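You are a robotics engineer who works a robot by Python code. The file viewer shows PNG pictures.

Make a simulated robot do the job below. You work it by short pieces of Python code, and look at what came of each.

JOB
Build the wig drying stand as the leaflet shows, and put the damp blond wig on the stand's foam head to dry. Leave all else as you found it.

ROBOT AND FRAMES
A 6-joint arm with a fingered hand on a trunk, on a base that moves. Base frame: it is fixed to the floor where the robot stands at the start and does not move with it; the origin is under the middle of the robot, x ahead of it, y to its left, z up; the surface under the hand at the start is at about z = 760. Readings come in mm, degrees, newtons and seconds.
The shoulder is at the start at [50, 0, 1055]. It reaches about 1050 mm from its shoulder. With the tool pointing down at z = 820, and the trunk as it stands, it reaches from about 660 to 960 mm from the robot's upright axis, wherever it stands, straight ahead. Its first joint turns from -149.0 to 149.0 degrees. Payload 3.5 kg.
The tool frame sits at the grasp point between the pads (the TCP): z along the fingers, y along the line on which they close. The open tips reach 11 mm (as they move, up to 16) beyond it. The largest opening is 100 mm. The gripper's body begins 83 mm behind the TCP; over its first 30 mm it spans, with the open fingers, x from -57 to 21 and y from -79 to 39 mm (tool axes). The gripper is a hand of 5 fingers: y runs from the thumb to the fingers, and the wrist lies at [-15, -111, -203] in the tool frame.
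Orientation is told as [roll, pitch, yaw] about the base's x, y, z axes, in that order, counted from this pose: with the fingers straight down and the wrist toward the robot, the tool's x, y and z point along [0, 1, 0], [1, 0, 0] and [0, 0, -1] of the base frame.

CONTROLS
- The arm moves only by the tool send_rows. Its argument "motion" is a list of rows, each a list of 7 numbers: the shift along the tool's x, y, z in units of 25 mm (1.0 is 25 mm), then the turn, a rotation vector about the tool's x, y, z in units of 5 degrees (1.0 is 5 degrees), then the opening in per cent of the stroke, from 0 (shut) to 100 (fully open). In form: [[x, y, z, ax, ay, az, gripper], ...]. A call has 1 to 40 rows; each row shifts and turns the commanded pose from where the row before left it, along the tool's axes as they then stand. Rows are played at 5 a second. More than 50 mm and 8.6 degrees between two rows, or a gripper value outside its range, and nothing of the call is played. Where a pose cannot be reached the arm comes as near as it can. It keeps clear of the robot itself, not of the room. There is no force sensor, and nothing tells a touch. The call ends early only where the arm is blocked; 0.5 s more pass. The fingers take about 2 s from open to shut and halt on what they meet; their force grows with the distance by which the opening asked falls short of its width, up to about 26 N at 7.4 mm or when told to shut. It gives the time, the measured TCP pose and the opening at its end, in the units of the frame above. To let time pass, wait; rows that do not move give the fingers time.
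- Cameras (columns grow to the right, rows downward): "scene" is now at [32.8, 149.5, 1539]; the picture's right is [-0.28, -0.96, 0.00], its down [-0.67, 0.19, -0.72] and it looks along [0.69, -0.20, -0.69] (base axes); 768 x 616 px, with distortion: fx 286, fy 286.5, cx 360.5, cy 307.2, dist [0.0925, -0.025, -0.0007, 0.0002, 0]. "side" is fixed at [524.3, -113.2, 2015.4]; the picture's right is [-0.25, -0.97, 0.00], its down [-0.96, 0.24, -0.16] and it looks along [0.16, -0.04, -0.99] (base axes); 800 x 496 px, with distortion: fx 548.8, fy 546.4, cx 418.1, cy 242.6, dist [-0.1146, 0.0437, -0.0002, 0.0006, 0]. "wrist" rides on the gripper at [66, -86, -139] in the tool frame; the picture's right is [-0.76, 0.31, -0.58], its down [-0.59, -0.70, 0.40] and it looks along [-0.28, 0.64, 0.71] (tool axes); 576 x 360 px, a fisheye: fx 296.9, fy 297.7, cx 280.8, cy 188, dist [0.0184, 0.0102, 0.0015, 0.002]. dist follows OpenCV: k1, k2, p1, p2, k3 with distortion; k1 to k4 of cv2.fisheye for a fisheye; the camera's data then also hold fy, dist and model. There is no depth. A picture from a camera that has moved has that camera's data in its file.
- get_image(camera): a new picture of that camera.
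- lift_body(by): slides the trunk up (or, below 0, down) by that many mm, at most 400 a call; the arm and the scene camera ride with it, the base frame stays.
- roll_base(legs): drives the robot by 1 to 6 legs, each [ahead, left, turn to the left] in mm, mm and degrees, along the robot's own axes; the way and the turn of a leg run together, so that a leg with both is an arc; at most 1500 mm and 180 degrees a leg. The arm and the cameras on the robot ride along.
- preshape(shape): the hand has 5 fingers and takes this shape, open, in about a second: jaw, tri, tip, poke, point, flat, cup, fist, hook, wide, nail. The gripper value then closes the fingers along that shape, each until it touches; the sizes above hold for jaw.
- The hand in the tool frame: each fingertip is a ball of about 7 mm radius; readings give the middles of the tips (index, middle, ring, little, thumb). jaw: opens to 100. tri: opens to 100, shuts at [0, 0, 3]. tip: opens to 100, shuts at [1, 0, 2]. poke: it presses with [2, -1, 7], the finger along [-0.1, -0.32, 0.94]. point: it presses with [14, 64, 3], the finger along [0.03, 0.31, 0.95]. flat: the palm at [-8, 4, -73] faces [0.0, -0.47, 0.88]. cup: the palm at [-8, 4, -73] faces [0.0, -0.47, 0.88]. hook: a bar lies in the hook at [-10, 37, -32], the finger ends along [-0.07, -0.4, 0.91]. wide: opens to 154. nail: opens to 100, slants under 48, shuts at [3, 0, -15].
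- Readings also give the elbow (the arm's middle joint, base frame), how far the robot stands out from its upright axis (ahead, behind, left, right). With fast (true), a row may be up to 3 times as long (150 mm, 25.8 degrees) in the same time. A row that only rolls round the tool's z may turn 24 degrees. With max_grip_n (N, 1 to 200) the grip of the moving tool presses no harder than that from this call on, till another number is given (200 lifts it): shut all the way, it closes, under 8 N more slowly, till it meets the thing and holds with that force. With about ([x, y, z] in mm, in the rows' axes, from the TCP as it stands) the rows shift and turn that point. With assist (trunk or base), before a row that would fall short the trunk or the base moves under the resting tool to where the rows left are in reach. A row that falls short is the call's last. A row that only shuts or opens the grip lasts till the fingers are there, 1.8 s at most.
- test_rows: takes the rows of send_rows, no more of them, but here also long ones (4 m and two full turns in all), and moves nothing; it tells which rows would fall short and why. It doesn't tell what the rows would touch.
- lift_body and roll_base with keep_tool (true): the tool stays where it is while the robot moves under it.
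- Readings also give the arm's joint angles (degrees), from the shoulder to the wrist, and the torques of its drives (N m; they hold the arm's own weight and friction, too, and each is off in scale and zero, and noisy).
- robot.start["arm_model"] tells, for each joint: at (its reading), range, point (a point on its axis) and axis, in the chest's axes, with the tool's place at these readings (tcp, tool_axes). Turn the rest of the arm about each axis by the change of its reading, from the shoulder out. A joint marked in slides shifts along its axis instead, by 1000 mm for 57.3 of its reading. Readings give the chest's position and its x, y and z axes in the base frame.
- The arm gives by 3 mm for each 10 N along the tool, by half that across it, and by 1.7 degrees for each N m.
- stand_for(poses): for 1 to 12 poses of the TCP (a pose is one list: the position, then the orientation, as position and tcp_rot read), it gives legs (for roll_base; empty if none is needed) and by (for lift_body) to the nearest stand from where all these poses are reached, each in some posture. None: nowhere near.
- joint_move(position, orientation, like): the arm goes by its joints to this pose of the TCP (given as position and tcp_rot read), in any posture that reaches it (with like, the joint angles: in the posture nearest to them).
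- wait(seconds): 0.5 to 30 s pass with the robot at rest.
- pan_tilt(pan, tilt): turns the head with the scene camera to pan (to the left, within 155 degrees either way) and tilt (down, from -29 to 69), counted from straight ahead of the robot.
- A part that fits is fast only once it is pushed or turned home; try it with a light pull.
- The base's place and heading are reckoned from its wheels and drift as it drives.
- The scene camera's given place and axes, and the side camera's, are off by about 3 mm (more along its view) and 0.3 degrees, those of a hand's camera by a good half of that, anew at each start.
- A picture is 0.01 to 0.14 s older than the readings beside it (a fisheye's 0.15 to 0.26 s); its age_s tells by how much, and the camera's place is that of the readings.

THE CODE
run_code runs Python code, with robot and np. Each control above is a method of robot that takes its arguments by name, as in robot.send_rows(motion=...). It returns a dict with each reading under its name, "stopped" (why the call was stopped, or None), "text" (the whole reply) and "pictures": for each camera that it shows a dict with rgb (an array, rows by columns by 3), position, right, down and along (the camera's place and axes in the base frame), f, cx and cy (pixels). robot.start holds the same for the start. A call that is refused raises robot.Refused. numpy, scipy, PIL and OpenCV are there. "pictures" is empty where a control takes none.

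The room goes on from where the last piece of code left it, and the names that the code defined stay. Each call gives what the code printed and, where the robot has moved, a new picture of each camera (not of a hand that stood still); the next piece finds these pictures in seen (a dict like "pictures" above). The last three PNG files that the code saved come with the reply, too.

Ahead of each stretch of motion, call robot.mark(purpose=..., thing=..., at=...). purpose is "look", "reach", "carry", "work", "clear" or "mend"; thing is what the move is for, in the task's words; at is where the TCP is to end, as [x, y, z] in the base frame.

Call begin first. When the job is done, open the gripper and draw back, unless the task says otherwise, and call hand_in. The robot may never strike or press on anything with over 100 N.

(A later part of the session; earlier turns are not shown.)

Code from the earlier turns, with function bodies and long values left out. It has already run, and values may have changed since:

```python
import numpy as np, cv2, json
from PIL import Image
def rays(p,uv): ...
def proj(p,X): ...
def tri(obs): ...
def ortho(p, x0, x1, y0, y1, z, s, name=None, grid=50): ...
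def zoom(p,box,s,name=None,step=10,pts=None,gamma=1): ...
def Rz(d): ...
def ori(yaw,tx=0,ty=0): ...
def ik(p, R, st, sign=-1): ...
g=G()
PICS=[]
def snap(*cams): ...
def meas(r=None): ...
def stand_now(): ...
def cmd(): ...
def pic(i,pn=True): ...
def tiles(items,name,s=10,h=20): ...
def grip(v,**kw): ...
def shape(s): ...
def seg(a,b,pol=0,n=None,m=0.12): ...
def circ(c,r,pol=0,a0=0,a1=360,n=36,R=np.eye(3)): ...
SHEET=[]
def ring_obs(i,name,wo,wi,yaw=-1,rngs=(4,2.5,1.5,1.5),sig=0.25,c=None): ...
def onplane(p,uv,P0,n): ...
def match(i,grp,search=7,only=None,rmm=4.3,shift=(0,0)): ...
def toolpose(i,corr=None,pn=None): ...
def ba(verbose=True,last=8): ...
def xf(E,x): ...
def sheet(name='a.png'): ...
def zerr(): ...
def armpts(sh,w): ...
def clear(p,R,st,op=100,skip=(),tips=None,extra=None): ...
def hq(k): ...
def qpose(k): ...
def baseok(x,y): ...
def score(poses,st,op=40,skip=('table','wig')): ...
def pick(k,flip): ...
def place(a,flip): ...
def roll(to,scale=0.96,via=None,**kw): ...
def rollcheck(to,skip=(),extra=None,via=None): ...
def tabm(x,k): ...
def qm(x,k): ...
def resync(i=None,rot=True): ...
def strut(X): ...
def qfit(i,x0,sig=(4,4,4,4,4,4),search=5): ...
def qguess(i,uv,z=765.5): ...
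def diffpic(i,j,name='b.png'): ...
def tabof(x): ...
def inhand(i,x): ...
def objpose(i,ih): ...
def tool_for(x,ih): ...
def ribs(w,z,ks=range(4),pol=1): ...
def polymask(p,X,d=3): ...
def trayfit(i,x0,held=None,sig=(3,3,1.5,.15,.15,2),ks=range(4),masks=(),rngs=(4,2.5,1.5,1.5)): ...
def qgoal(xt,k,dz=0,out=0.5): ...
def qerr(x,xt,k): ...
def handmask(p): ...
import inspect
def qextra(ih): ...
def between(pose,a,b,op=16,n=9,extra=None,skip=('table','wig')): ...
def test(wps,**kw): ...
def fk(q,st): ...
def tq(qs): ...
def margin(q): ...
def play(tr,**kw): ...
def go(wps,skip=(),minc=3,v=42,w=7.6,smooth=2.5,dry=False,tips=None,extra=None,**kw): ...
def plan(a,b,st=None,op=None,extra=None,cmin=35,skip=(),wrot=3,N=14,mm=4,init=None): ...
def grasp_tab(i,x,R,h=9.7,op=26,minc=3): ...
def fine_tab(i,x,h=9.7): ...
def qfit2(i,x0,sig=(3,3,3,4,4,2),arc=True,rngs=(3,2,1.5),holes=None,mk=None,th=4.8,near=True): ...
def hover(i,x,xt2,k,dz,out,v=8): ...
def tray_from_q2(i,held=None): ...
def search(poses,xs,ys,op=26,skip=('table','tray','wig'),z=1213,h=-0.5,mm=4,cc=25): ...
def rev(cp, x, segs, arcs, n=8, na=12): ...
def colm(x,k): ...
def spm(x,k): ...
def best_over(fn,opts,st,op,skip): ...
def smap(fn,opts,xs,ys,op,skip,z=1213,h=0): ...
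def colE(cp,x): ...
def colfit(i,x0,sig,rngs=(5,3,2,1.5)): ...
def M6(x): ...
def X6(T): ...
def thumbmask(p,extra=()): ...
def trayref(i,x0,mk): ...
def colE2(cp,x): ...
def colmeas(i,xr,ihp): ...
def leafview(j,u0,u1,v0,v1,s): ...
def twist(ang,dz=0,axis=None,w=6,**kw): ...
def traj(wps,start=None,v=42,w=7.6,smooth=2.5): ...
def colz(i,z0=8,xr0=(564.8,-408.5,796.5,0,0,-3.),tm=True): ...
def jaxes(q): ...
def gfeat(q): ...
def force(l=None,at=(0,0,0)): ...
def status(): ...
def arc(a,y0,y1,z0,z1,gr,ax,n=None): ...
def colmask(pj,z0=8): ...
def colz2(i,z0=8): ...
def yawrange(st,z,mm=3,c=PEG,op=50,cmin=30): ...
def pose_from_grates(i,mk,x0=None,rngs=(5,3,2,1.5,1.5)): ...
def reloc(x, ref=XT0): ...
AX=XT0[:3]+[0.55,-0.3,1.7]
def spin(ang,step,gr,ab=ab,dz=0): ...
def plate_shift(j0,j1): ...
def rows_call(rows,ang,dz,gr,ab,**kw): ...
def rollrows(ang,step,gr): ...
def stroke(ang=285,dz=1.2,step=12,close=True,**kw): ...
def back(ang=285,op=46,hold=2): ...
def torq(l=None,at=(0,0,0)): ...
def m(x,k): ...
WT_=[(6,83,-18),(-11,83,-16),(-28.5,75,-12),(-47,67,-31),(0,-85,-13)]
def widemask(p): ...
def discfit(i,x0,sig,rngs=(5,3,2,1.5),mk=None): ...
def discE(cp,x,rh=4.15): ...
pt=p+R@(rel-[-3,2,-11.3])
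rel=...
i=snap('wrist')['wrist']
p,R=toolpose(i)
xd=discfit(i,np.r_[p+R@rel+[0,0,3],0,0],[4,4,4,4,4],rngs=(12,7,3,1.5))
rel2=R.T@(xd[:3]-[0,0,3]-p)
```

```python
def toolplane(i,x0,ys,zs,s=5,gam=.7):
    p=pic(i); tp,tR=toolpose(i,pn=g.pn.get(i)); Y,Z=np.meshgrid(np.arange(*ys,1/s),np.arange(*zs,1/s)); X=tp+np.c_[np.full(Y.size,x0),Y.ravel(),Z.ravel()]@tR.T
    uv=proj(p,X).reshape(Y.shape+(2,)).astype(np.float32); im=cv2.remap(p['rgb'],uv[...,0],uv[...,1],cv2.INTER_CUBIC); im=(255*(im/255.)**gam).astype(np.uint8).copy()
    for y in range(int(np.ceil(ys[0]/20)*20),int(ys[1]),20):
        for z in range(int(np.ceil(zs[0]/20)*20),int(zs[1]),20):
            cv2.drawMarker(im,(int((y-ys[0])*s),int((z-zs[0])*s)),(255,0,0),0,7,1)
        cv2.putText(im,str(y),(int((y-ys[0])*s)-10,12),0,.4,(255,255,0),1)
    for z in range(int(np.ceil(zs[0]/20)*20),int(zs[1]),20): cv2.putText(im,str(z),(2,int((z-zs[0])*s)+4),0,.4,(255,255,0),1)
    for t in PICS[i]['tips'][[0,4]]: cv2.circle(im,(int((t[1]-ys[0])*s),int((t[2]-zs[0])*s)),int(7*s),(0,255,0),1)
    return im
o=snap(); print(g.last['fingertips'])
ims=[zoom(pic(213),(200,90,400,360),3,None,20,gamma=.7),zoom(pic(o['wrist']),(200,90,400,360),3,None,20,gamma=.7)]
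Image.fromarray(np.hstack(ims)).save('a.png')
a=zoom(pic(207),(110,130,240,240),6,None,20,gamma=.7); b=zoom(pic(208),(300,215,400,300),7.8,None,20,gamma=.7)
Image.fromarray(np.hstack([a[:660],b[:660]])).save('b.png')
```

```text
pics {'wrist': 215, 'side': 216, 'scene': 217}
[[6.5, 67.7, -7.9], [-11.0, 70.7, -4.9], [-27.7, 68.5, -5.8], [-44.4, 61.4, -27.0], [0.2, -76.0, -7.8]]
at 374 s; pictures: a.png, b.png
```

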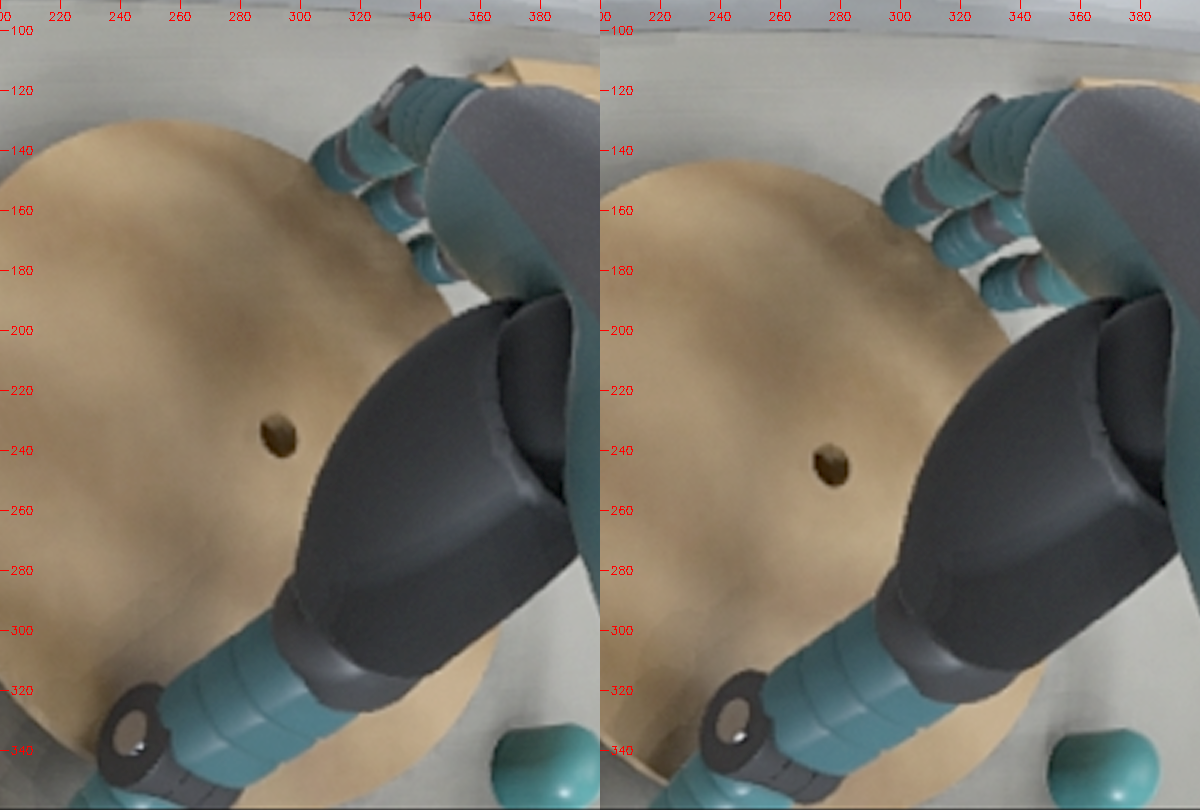

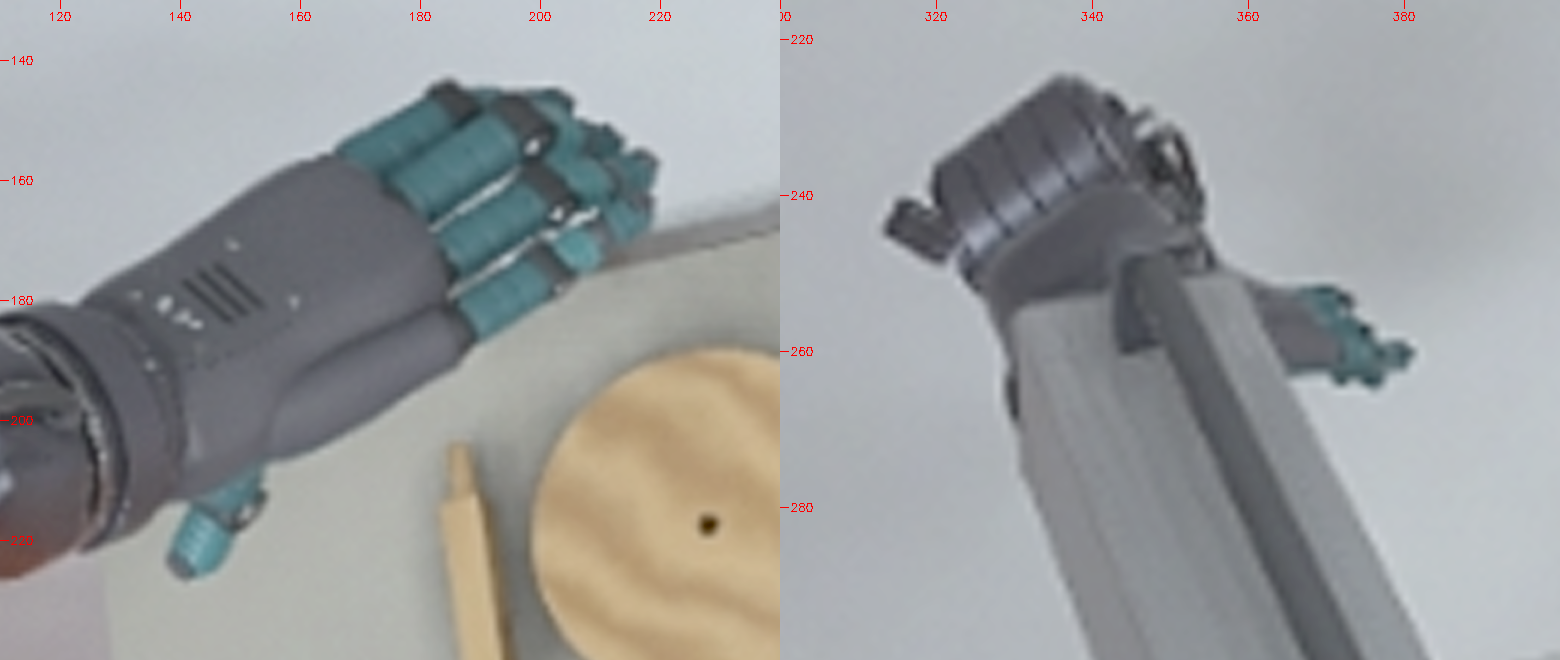

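```python
tp,tR=toolpose(206,pn=g.pn.get(206)); T=lambda X:(tR.T@(X-tp)).round(1)
a=zoom(pic(206),(290,90,380,180),8,None,10,gamma=.6); b=zoom(pic(206),(215,280,305,370),8,None,10,gamma=.6)
Image.fromarray(np.hstack([a,b])).save('a.png')
for nm,uw,us in (('thumb IP',(243,343),(151.5,215)),('index PIP',(336,116),(186.5,146.5))):
    X,e=tri([(pic(206),uw),(pic(207),us)]); print(nm,T(X),e)
def onx(i,uv,x0):
    p=pic(i); tp,tR=toolpose(i,pn=g.pn.get(i)); d=tR.T@rays(p,uv)[0]; o=tR.T@(p['position']-tp); return (o+d*(x0-o[0])/d[0]).round(1)
for j in (206,213,215):
    tp,tR=toolpose(j,pn=g.pn.get(j)); print(j,PICS[j]['tips'][[0,1,4]],proj(pic(j),tp+PICS[j]['tips'][[0,1,4]]@tR.T).round(0))
print('thumb IP face',onx(213,(243.5,334),9),onx(215,(245,331),9),' MCP',onx(213,(305,305),0))
print('index PIP face',onx(213,(331,123),14),onx(215,(322,131),14),'DIP',onx(213,(317,143),6.5),onx(215,(308,152),6.5),'tip',onx(215,(301,158),6.5))
```

```text
thumb IP [ -1.4 -65.4 -11. ] [1.92 1.92]
index PIP [ 13.5  67.4 -50.7] [0.06 0.06]
206 [[  5.8  82.4 -20.2]
 [-10.6  84.7 -15.5]
 [ -0.2 -84.8 -14. ]] [[318. 135.]
 [330. 150.]
 [228. 385.]]
213 [[  6.7  75.5 -13.7]
 [-11.5  77.8 -11.5]
 [ -0.4 -79.4  -9.8]] [[313. 146.]
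 [330. 161.]
 [235. 374.]]
215 [[  6.5  67.7  -7.9]
 [-11.   70.7  -4.9]
 [  0.2 -76.   -7.8]] [[304. 158.]
 [320. 172.]
 [233. 367.]]
thumb IP face [  9.  -62.9 -22.1] [  9.  -60.9 -23.9]  MCP [  0.  -46.7 -46.3]
index PIP face [ 14.   69.3 -42. ] [ 14.   67.5 -35.7] DIP [  6.5  76.  -17.5] [  6.5  72.5 -10.6] tip [ 6.5 71.4 -2.8]
at 374 s; pictures: a.png
```

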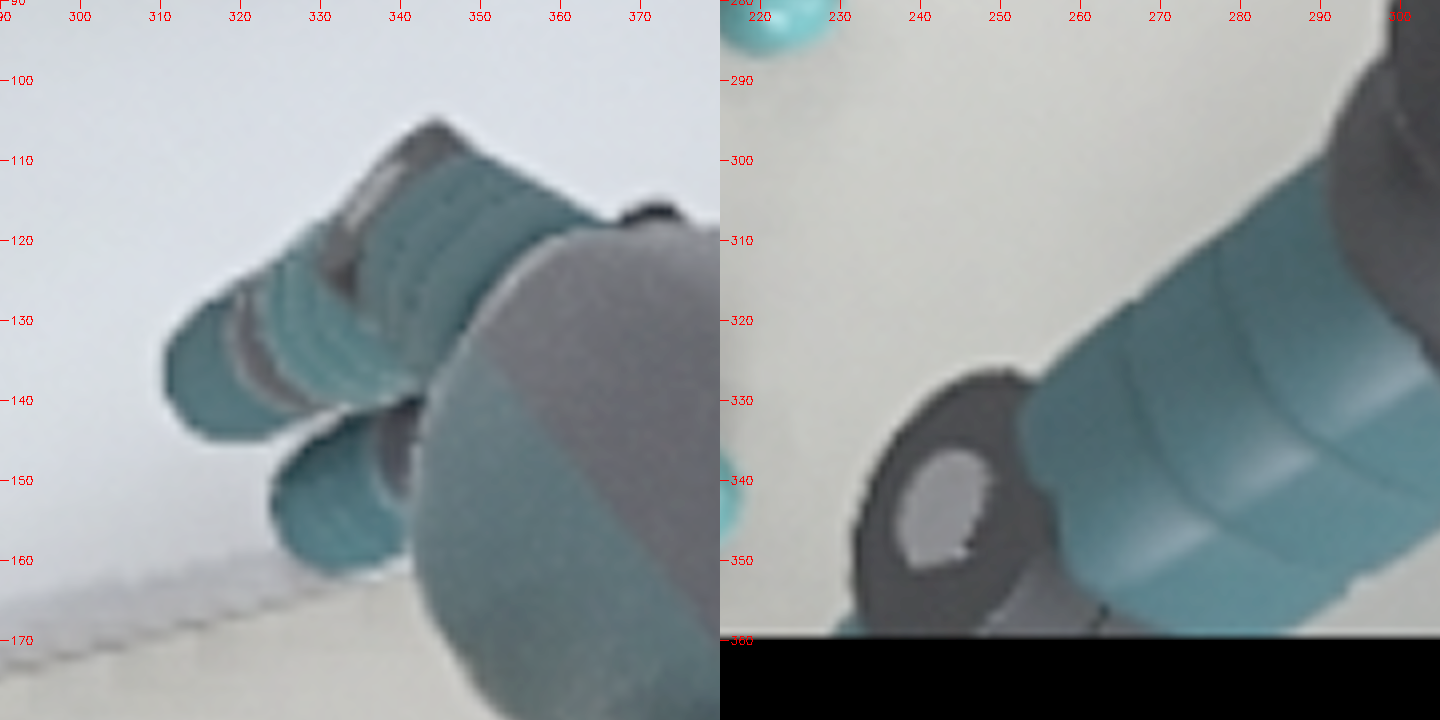

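```python
im=ortho(pic(206),760,1060,60,520,760.5,2.6); im2=ortho(pic(207),760,1060,60,520,760.5,2.6); Image.fromarray(np.vstack([im,im2])).save('a.png')
tiles([(208,np.array([262,256])),(133,np.array([154,258])),(185,np.array([162,262])),(208,np.array([58,281])),(154,np.array([193,275])),(207,np.array([10,148]))],'b.png',s=12,h=20)
```

```text
at 374 s; pictures: a.png, b.png
```

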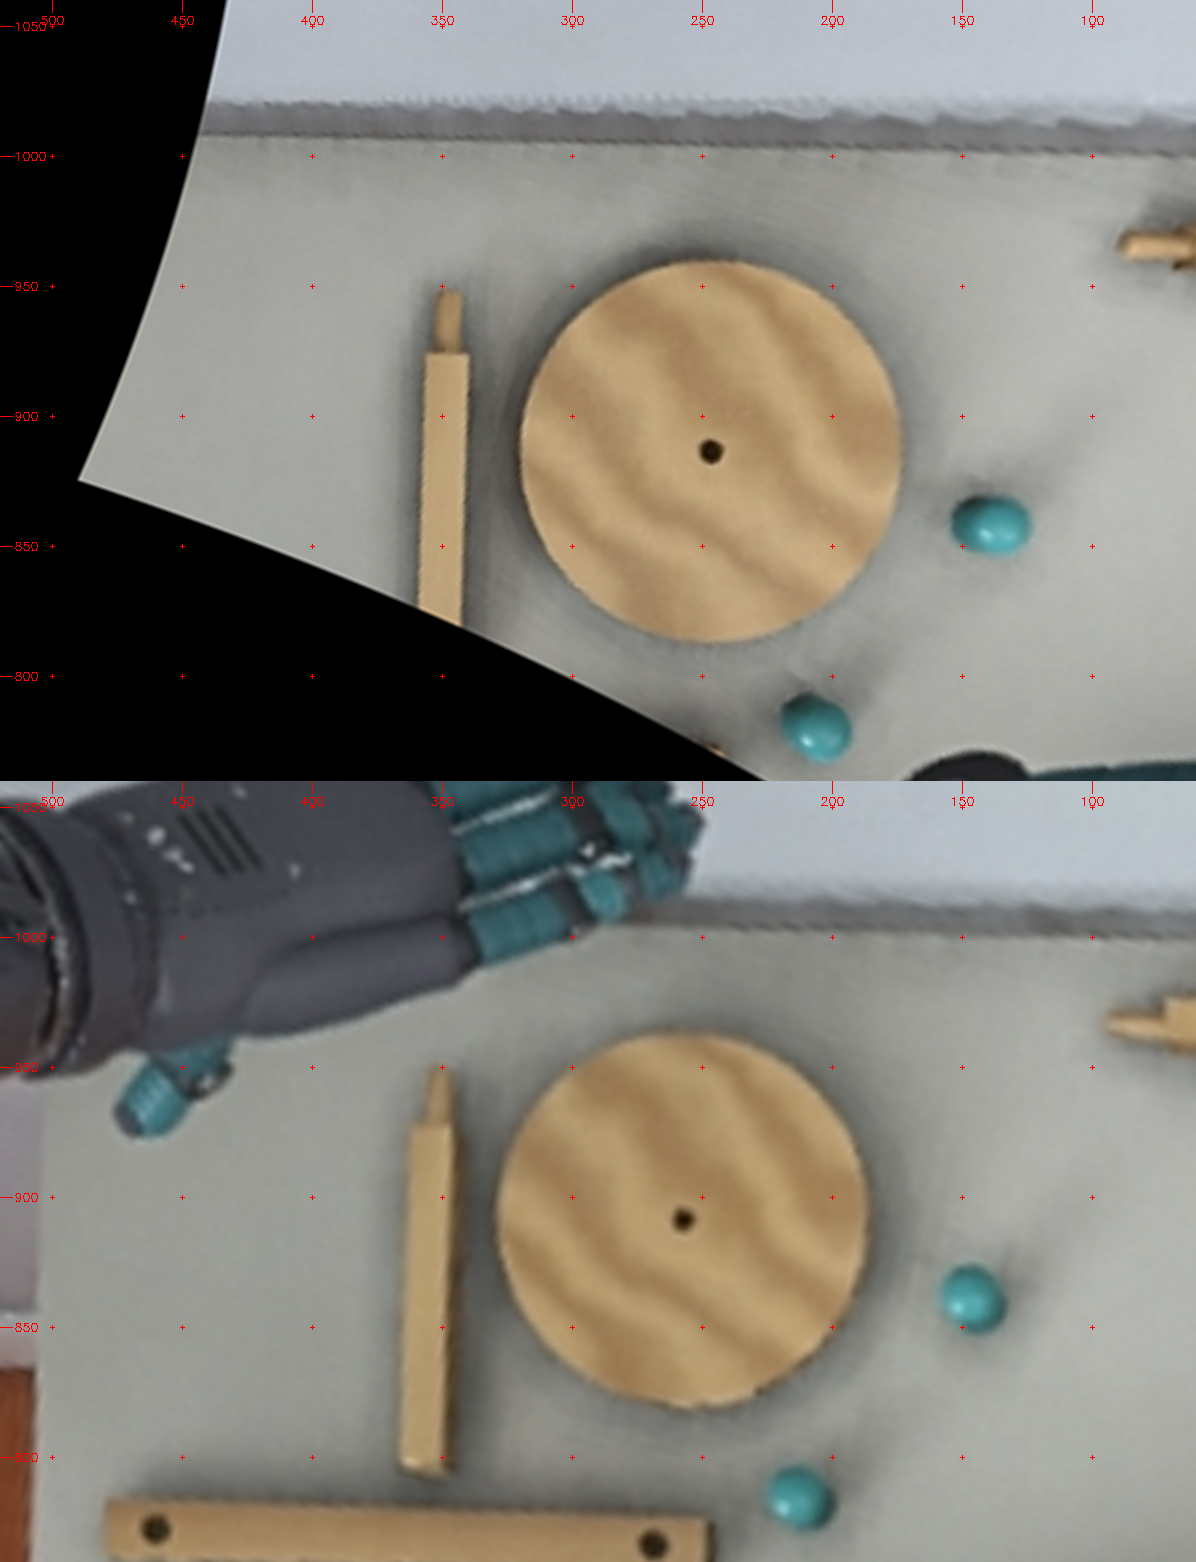

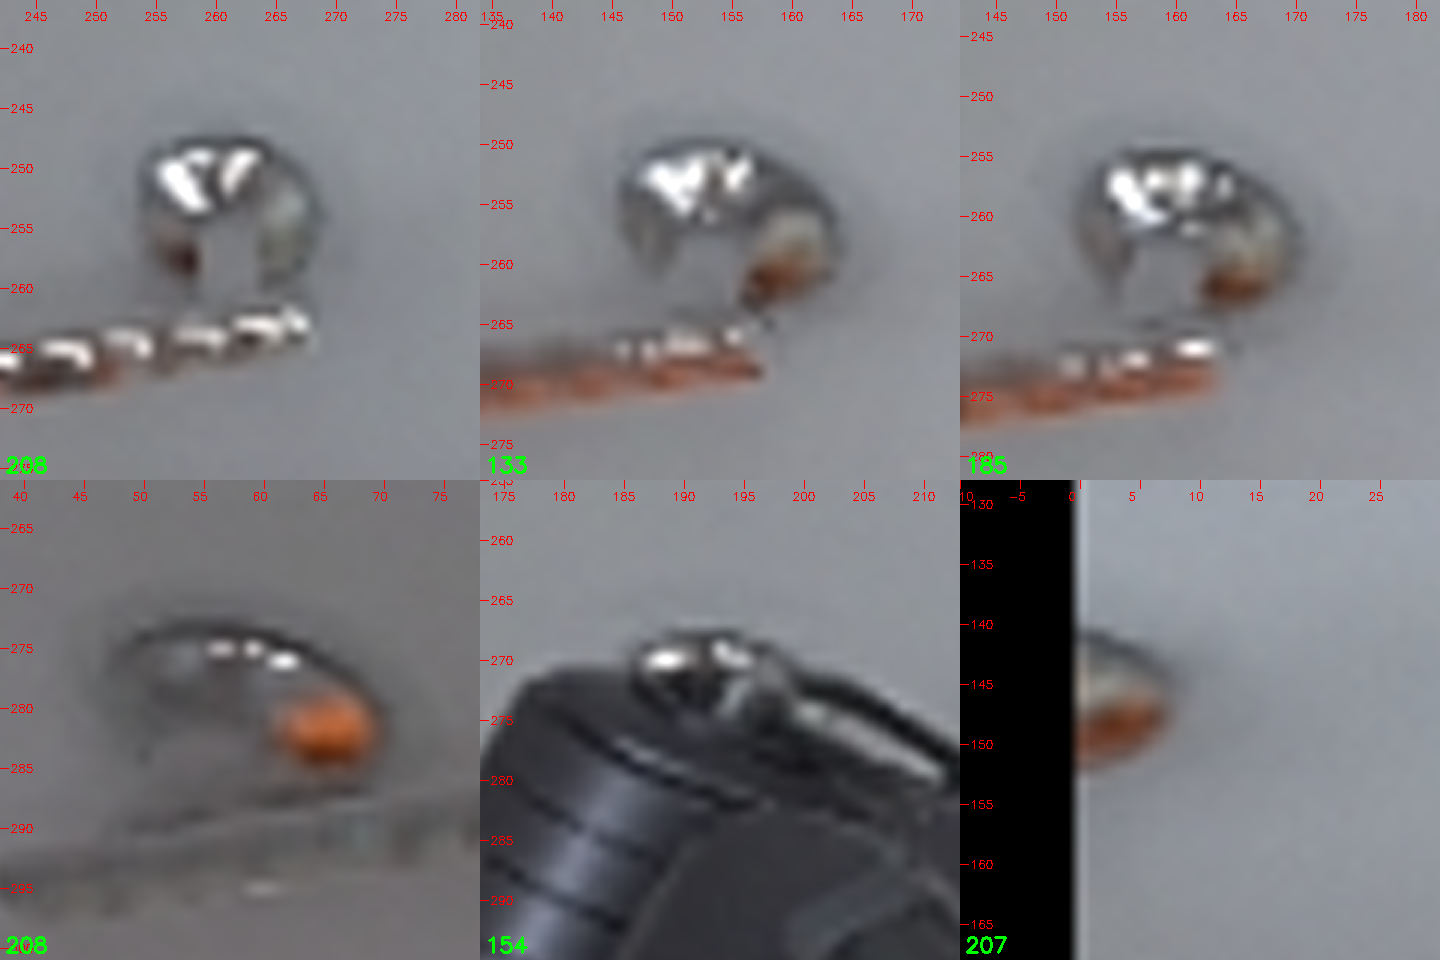

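```python
ids=snap('wrist','side','scene')
print(ids)
status()
from PIL import Image
for i in ids:
    p=pic(i)
    print(i,p['rgb'].shape)
import inspect
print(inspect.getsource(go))
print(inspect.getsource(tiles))
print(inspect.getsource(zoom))
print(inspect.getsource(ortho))
```

```text
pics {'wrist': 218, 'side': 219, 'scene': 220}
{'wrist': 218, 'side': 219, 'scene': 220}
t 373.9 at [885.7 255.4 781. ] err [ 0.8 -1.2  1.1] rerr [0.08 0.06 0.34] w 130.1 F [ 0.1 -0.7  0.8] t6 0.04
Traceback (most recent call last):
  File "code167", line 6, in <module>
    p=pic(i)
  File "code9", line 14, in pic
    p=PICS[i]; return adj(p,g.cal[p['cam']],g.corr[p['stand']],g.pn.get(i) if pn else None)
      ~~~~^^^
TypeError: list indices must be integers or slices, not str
at 374 s; pictures: none, as the robot has not moved
```

```python
import inspect
for k,i in ids.items():
    Image.fromarray(PICS[i]['rgb']).save(f'/tmp/{k}.png')
import os; print(os.getcwd(), os.listdir('.')[:20])
```

```text
/workdir/runs/start0 ['now.json', 'wrist.png', '.link', '.new', 'a.png', '.mark', 'c.png', 'scene.png', '.shown', 'printed.txt', 'pics', 'side.png', 'b.png']
at 374 s; pictures: wrist.png, side.png, scene.png
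```

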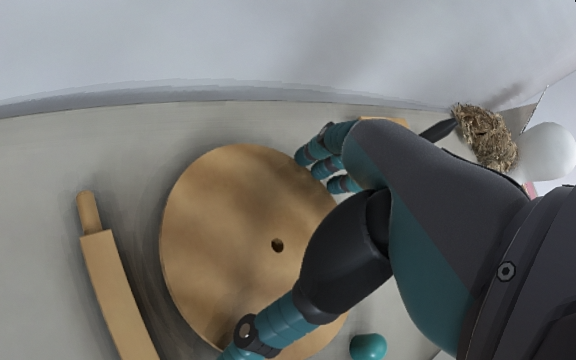

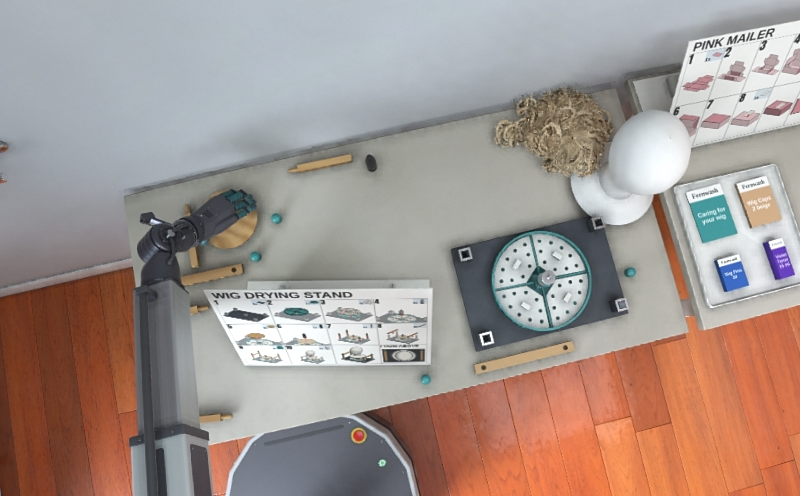

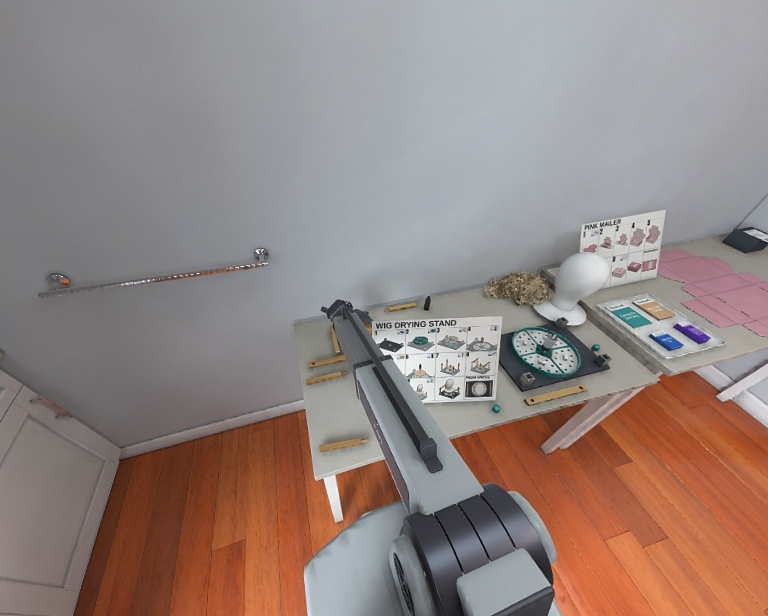

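```python
ortho(pic(218),760,1030,150,460,776.5,3,'a.png',grid=20)
```

```text
at 374 s; pictures: a.png
```

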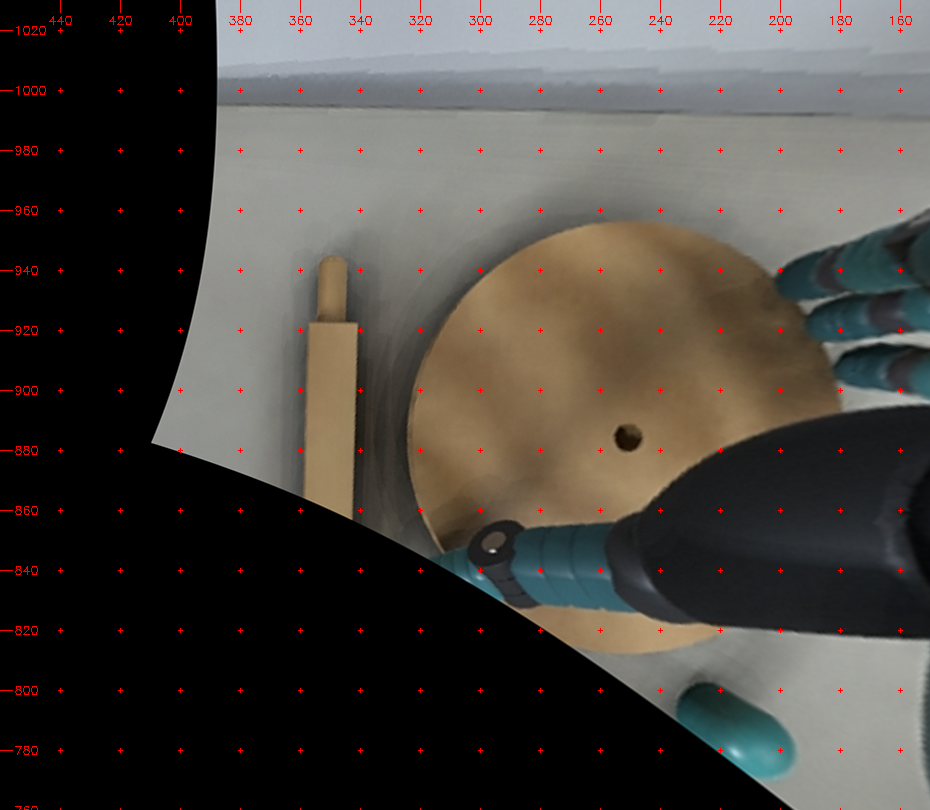

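```python
st=stand_now(); print(st, g.last['joint_angles'] if 'joint_angles' in g.last else g.last.keys())
print([ (j['range']) for j in robot.start['arm_model']['joints']] if 'joints' in robot.start['arm_model'] else robot.start['arm_model'])
def side(psi,phi,roll=0): return ori(psi+180,90-phi)@Rz(roll)
for psi in (-30,-45,-60,-90):
  for phi in (30,10,0):
    q=ik(np.array([905,321,790.]),side(psi,phi),st)[0]; print('pick',psi,phi,q.round(0),round(margin(q),1))
for psi in (0,-30,-45,-60,-90,-120):
    R=side(psi,0); p=np.array([565.3,-408.5,880])-R[:,2]*52
    q=ik(p,R,st)[0]; print('place',psi,q.round(0),round(margin(q),1),{k:round(v) for k,v in clear(p,R,st,10).items() if v<80})
```

```text
[np.float64(66.59406291130284), np.float64(316.2687701692438), np.float64(-0.3604455224340306), np.float64(1213.1)] dict_keys(['stopped', 'text', 'time_s', 'position', 'tcp_rot', 'gripper_width', 'shape', 'fingertips', 'joint angles', 'joint torques', 'elbow', "joints allow a turn about the tool's z of", 'trunk travel left (down, up)', 'robot x, y, heading', 'stands out', 'chest position', 'chest axes', 'head pan, tilt', 'pictures'])
{'at': [-37.65, 109.03, 0.0, 8.92, -21.97, -79.03, 36.04], 'range': [[-147.0, 147.0], [38.0, 138.0], [0.0, 0.0], [0.0, 19.0], [-164.0, 164.0], [-115.0, 115.0], [-172.0, 172.0]], 'point': [[50.7, -1.4, -129.7], [50.8, -1.6, 0.3], [320.3, 206.2, 117.8], [451.8, 307.5, 175.1], [451.8, 307.5, 175.1], [526.7, 365.2, 207.7], [565.8, 365.3, 155.8]], 'axis': [[-0.0008, 0.0015, -1.0], [0.6109, -0.7917, -0.0016], [0.0, 0.0, 0.0], [0.7487, 0.577, 0.3263], [0.7487, 0.577, 0.3263], [0.4702, -0.8093, 0.3522], [0.6012, 0.0015, -0.7991]], 'slides': [False, False, False, True, False, False, False], 'tcp': [637.8, 380.6, 4.7], 'tool_axes': [[0.0, 1.0, 0.0019], [1.0, 0.0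, -0.0008], [-0.0008, 0.0019, -1.0]]}
pick -30 30 [  -7.   72.    0.   14.  -17.  -54. -136.] 26.6
pick -30 10 [ -10.   67.    0.   13.  -43.  -39. -113.] 28.8
pick -30 0 [-11.  64.   0.  13. -62. -36. -95.] 25.7
pick -45 30 [  -8.   73.    0.   16.  -21.  -60. -118.] 18.7
pick -45 10 [-12.  68.   0.  15. -47. -52. -98.] 23.6
pick -45 0 [-14.  65.   0.  15. -61. -51. -86.] 22.8
pick -60 30 [  -9.   73.    0.   17.  -23.  -66. -103.] 9.3
pick -60 10 [-14.  69.   0.  17. -47. -64. -87.] 9.8
pick -60 0 [-15.  67.   0.  18. -59. -65. -79.] 7.5
pick -90 30 [ -9.  75.   0.  21. -23. -79. -76.] -10.8
pick -90 10 [-13.  71.   0.  22. -42. -85. -68.] -19.6
pick -90 0 [-15.  69.   0.  23. -51. -89. -65.] -25.0
place 0 [ 74.  73.   0.  17.  56. -68.  85.] 14.4 {'tray': 43, 'column': 27}
place -30 [ 68.  71.   0.  11.  54. -38. 107.] 32.6 {'tray': 43, 'sockets': 47, 'column': 27}
place -45 [ 62.  70.   0.   9.  38. -23. 133.] 31.8 {'tray': 43, 'sockets': 41, 'column': 27}
place -60 [  56.   70.    0.    9.  -11.  -17. -167.] 4.5 {'leaflet': 59, 'struts': 78, 'tray': 43, 'sockets': 44, 'column': 27}
place -90 [  45.   71.    0.   12.  -55.  -43. -103.] 33.4 {'leaflet': -48, 'struts': 12, 'tray': 43, 'sockets': 50, 'column': 27}
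place -120 [ 41.  74.   0.  19. -56. -72. -83.] 0.2 {'leaflet': -3, 'struts': 33, 'tray': 43, 'sockets': 44, 'column': 27}
at 374 s; pictures: none, as the robot has not moved
```

```python
for psi in (-60,-63,-66,-70,-75):
    R=side(psi,0); p=np.array([565.3,-408.5,865])-R[:,2]*52
    q=ik(p,R,st)[0]; print('place',psi,q.round(0),round(margin(q),1),{k:round(v) for k,v in clear(p,R,st,10).items() if v<80})
print(g.last['joint angles'],g.last['fingertips'],g.hold)
```

```text
place -60 [  56.   68.    0.    9.  -11.  -16. -167.] 5.4 {'table': 65, 'leaflet': 54, 'struts': 78, 'tray': 28, 'sockets': 32, 'column': 27}
place -63 [  54.   68.    0.    9.  -23.  -17. -153.] 18.7 {'table': 65, 'leaflet': 42, 'struts': 69, 'tray': 28, 'sockets': 32, 'column': 27}
place -66 [  53.   69.    0.   10.  -32.  -19. -142.] 30.0 {'table': 65, 'leaflet': 30, 'struts': 62, 'tray': 28, 'sockets': 33, 'column': 27}
place -70 [  52.   69.    0.   10.  -41.  -22. -130.] 30.7 {'table': 65, 'leaflet': 14, 'struts': 52, 'tray': 28, 'sockets': 35, 'column': 27}
place -75 [  50.   69.    0.   10.  -48.  -27. -120.] 31.0 {'table': 65, 'leaflet': -6, 'struts': 42, 'tray': 28, 'sockets': 39, 'column': 27}
[-1.9, 71.6, 0.0, 14.2, -36.9, -54.2, 71.8] [[6.5, 67.7, -7.9], [-11.0, 70.7, -4.9], [-27.7, 68.5, -5.8], [-44.4, 61.4, -27.0], [0.2, -76.0, -7.8]] 1
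at 374 s; pictures: none, as the robot has not moved
```

```python
p,R=cmd()
robot.mark(purpose='clear',thing='wooden disc',at=[875,285,825])
go([(p+[0,0,6],R,90,6),(p+[0,0,30],R,100),([875,285,825],ori(-70),100)],skip=('table',),max_grip_n=200)
shape('tri')
robot.mark(purpose='reach',thing='wooden post beside the disc',at=[851,351,774])
go([([851,351,812],ori(-91.5),26,25),([851,351,797],ori(-91.5),25,15)],skip=('table',))
ids=snap('wrist','side'); i=ids['wrist']
ortho(pic(i),760,1030,200,460,776.5,3,'a.png',grid=20)
print(g.last['fingertips'])
```

```text
rows 13 margin 26.0 jump 6 qmin [ -6.  72.   0.  14. -38. -70.  72.] qmax [ -2.  75.   0.  15. -37. -54.  87.] {'wall': 68, 'leaflet': 39}
t 381.1 at [876.7 284.9 826. ] err [ 1.7 -0.1  1. ] rerr [ 0.33 -0.31  0.44] w 153.8 F [-0.4  0.3  0.8] t6 -0.04
tri 99.9 [[8.9, 55.9, -0.5], [-8.2, 58.0, 2.9], [-25.0, -14.1, -35.6], [-36.1, -12.3, -39.3], [1.5, -58.7, 3.7]]
t 382.0 at [876.6 284.8 825.7] err [ 1.6 -0.2  0.7] rerr [ 0.29 -0.21  0.64] w 99.9 F [ 0.1 -0.2 -0.4] t6 0.0
rows 10 margin 14.8 jump 4 qmin [-12.  74.   0.  15. -39. -85.  88.] qmax [ -6.  75.   0.  16. -36. -70. 110.] {}
t 384.5 at [851.3 349.3 797.9] err [ 0.3 -1.7  0.9] rerr [0.5  0.09 0.24] w 25.8 F [-0.2  0.1 -0.1] t6 -0.01
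pics {'wrist': 221, 'side': 222}
[[7.8, 15.6, 2.9], [-8.4, 15.9, 3.1], [-24.0, -16.4, -41.5], [-33.2, -15.7, -49.9], [0.5, -15.6, 0.3]]
at 384 s; pictures: scene, wrist, side, a.png
```

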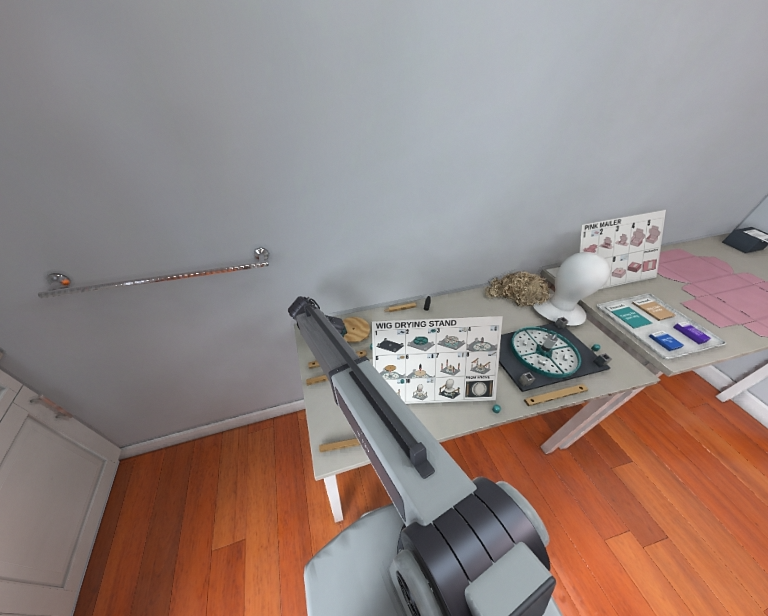

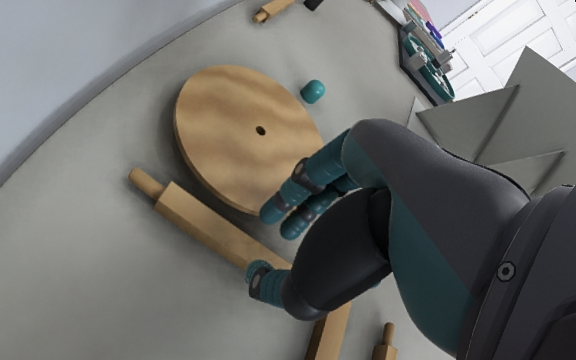

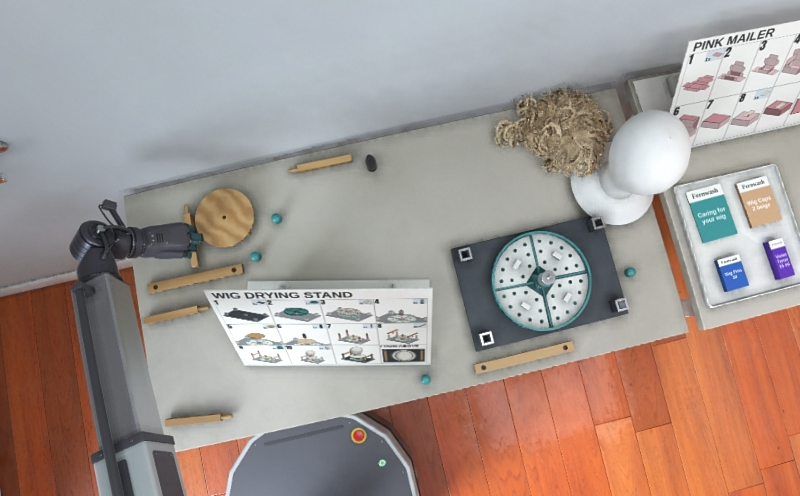

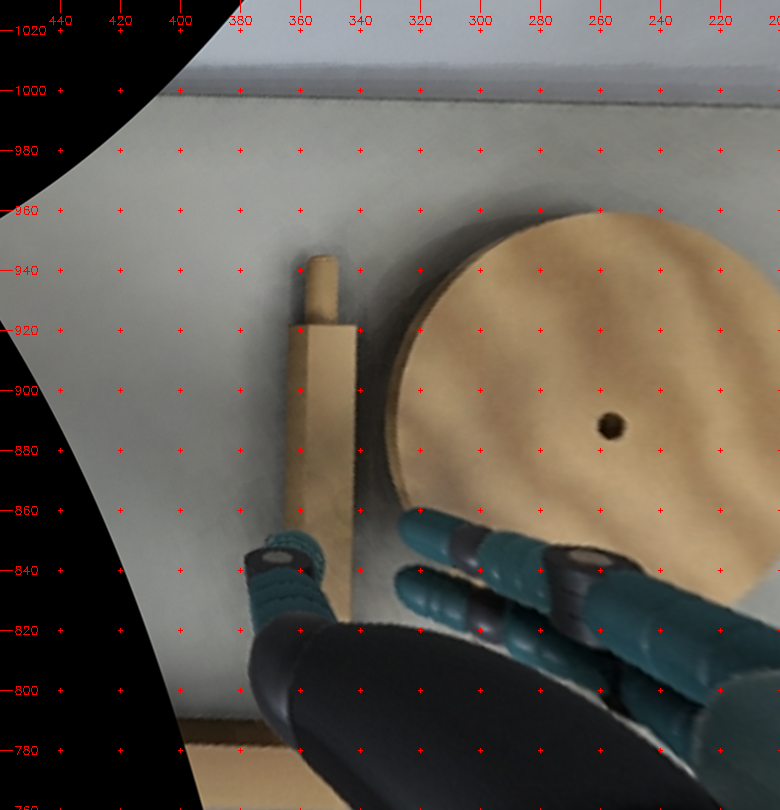

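```python
SHEET.clear()
x=discfit(221,[888,258,779.2,0,0],[10,10,3,3,3],mk=handmask(pic(221)))
sheet('a.png') if 'name' in inspect.signature(sheet).parameters else sheet()
print(meas())
```

```text
disc [888.38 256.87 779.1    1.44  -0.27] n 108 rms 0.70 sd [0.11 0.53 0.57 0.24 0.17]
(array([851.28, 349.29, 797.9 ]), array([[ 1.  , -0.02, -0.  ],
       [-0.02, -1.  ,  0.01],
       [-0.  , -0.01, -1.  ]]))
at 384 s; pictures: a.png
```

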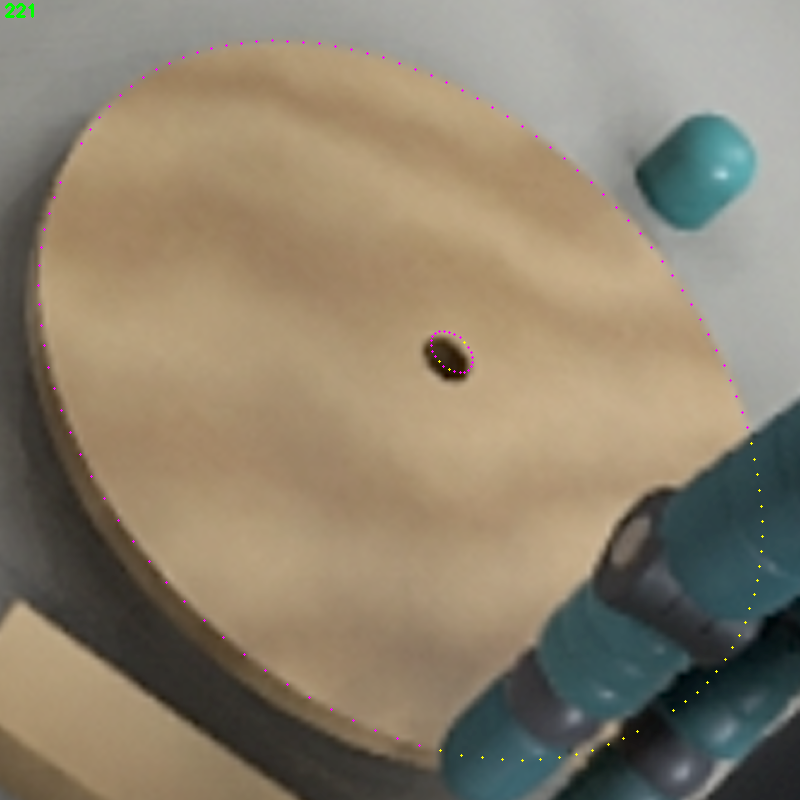

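```python
SHEET.clear()
x=discfit(221,[887.7,259,779.2,0,0],[10,10,3,3,3],rngs=(2,1.5),mk=handmask(pic(221)))
resync()
Rp=ori(-91.3)
go([([843,351,785],Rp,25,12),([843,351,773.5],Rp,25,8)],skip=('table',))
grip(0,max_grip_n=10)
robot.mark(purpose='carry',thing='wooden post, aside to make room at the disc',at=[853,440,774])
go([([843,351,783],Rp,0,8),([853,440,783],Rp,0,30),([853,440,774.0],Rp,0,6)],skip=('table',))
robot.mark(purpose='clear',thing='wooden post',at=[853,440,810])
grip(32)
ids=snap('wrist','side')
```

```text
disc [888.57 259.55 779.27  -0.26  -0.1 ] n 110 rms 0.26 sd [0.07 0.28 0.3  0.16 0.16]
rows 7 margin 15.2 jump 1 qmin [-12.  72.   0.  16. -36. -84. 109.] qmax [-12.  74.   0.  16. -36. -83. 111.] {}
t 386.0 at [842.7 351.1 772.7] err [-0.3  0.1 -0.8] rerr [-0.11 -0.4  -0.06] w 25.3 F [-0.2 -0.2 -0.1] t6 -0.02
t 387.5 at [842.7 351.1 772.8] err [-0.3  0.1 -0.7] rerr [-0.11 -0.4  -0.06] w 13.7 F [-0.2  0.  -0.1] t6 0.0
  tips [[8.2, 12.7, 3.0], [-8.8, 13.5, 3.6], [-22.9, -17.8, -45.9], [-31.8, -16.8, -54.9], [0.8, -13.0, 2.8]]
rows 10 margin 4.9 jump 2 qmin [-18.  72.   0.  16. -36. -88. 111.] qmax [-12.  73.   0.  18. -35. -83. 115.] {}
t 389.7 at [853.8 440.2 773.9] err [ 0.8  0.2 -0.1] rerr [-0.11 -0.4  -0.06] w 11.7 F [-0.5 -0.   0.1] t6 -0.01
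t 391.4 at [853.8 440.1 774. ] err [0.8 0.1 0. ] rerr [-0.21 -0.3  -0.06] w 33.2 F [-0.1 -0.1 -0.3] t6 -0.02
  tips [[7.5, 23.1, 5.0], [-8.6, 23.3, 4.1], [-24.3, -17.1, -43.0], [-33.1, -16.0, -52.0], [0.6, -23.6, 3.1]]
pics {'wrist': 223, 'side': 224}
at 391 s; pictures: scene, wrist, side
```

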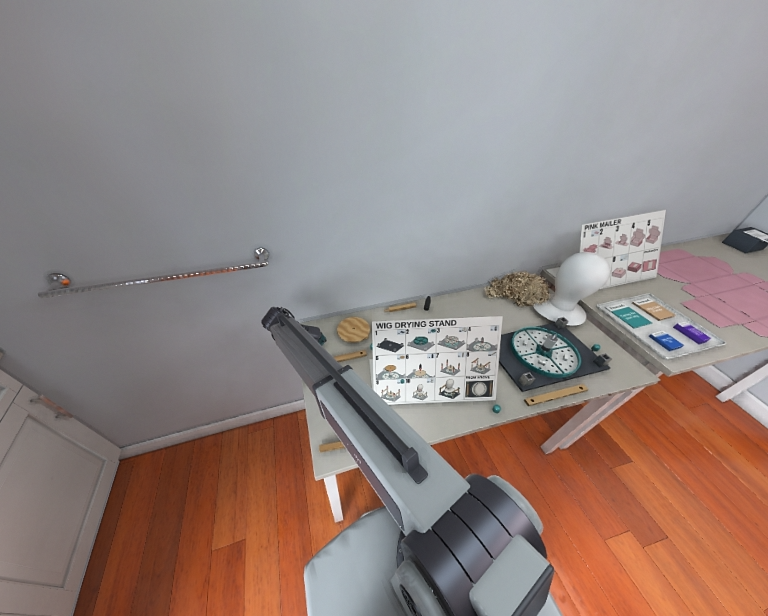

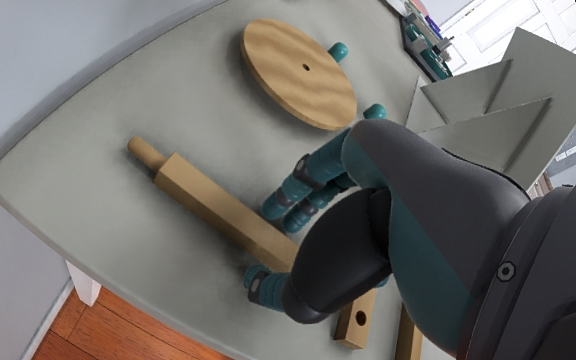

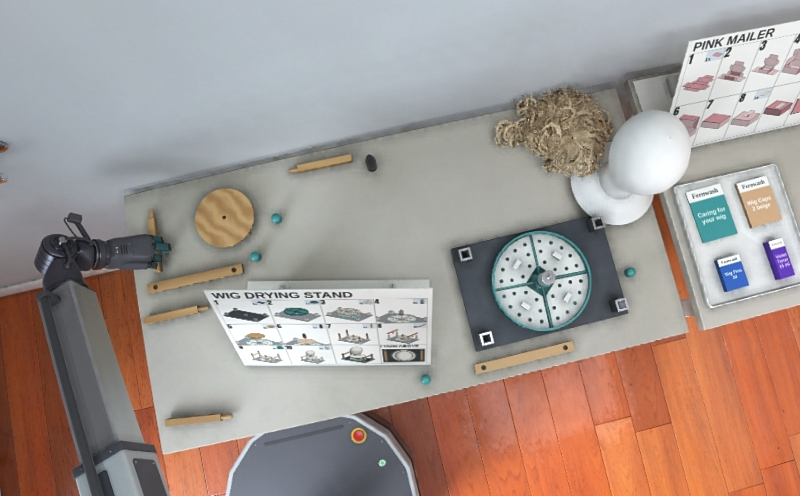

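```python
p=pic(223)
zoom(p,(220,0,400,150),6,'a.png',step=10,gamma=0.55)
SHEET.clear(); x=discfit(223,[888.5,259.5,779.2,0,0],[10,10,3,3,3],rngs=(3,2,1.5),mk=handmask(p)); sheet('b.png')
print(p['position'])
for X in [(837,300,760.5),(935,300,760.5),(837,300,773),(935,300,773)]: print(X,proj(p,np.array(X,float)))
```

```text
disc [887.89 259.39 779.47  -0.11  -0.03] n 133 rms 0.25 sd [0.11 0.46 0.25 0.11 0.1 ]
[919.6  527.06 913.96]
(837, 300, 760.5) [323.91 132.29]
(935, 300, 760.5) [242.32  66.09]
(837, 300, 773) [332.73 125.29]
(935, 300, 773) [249.39  56.6 ]
at 391 s; pictures: a.png, b.png
```

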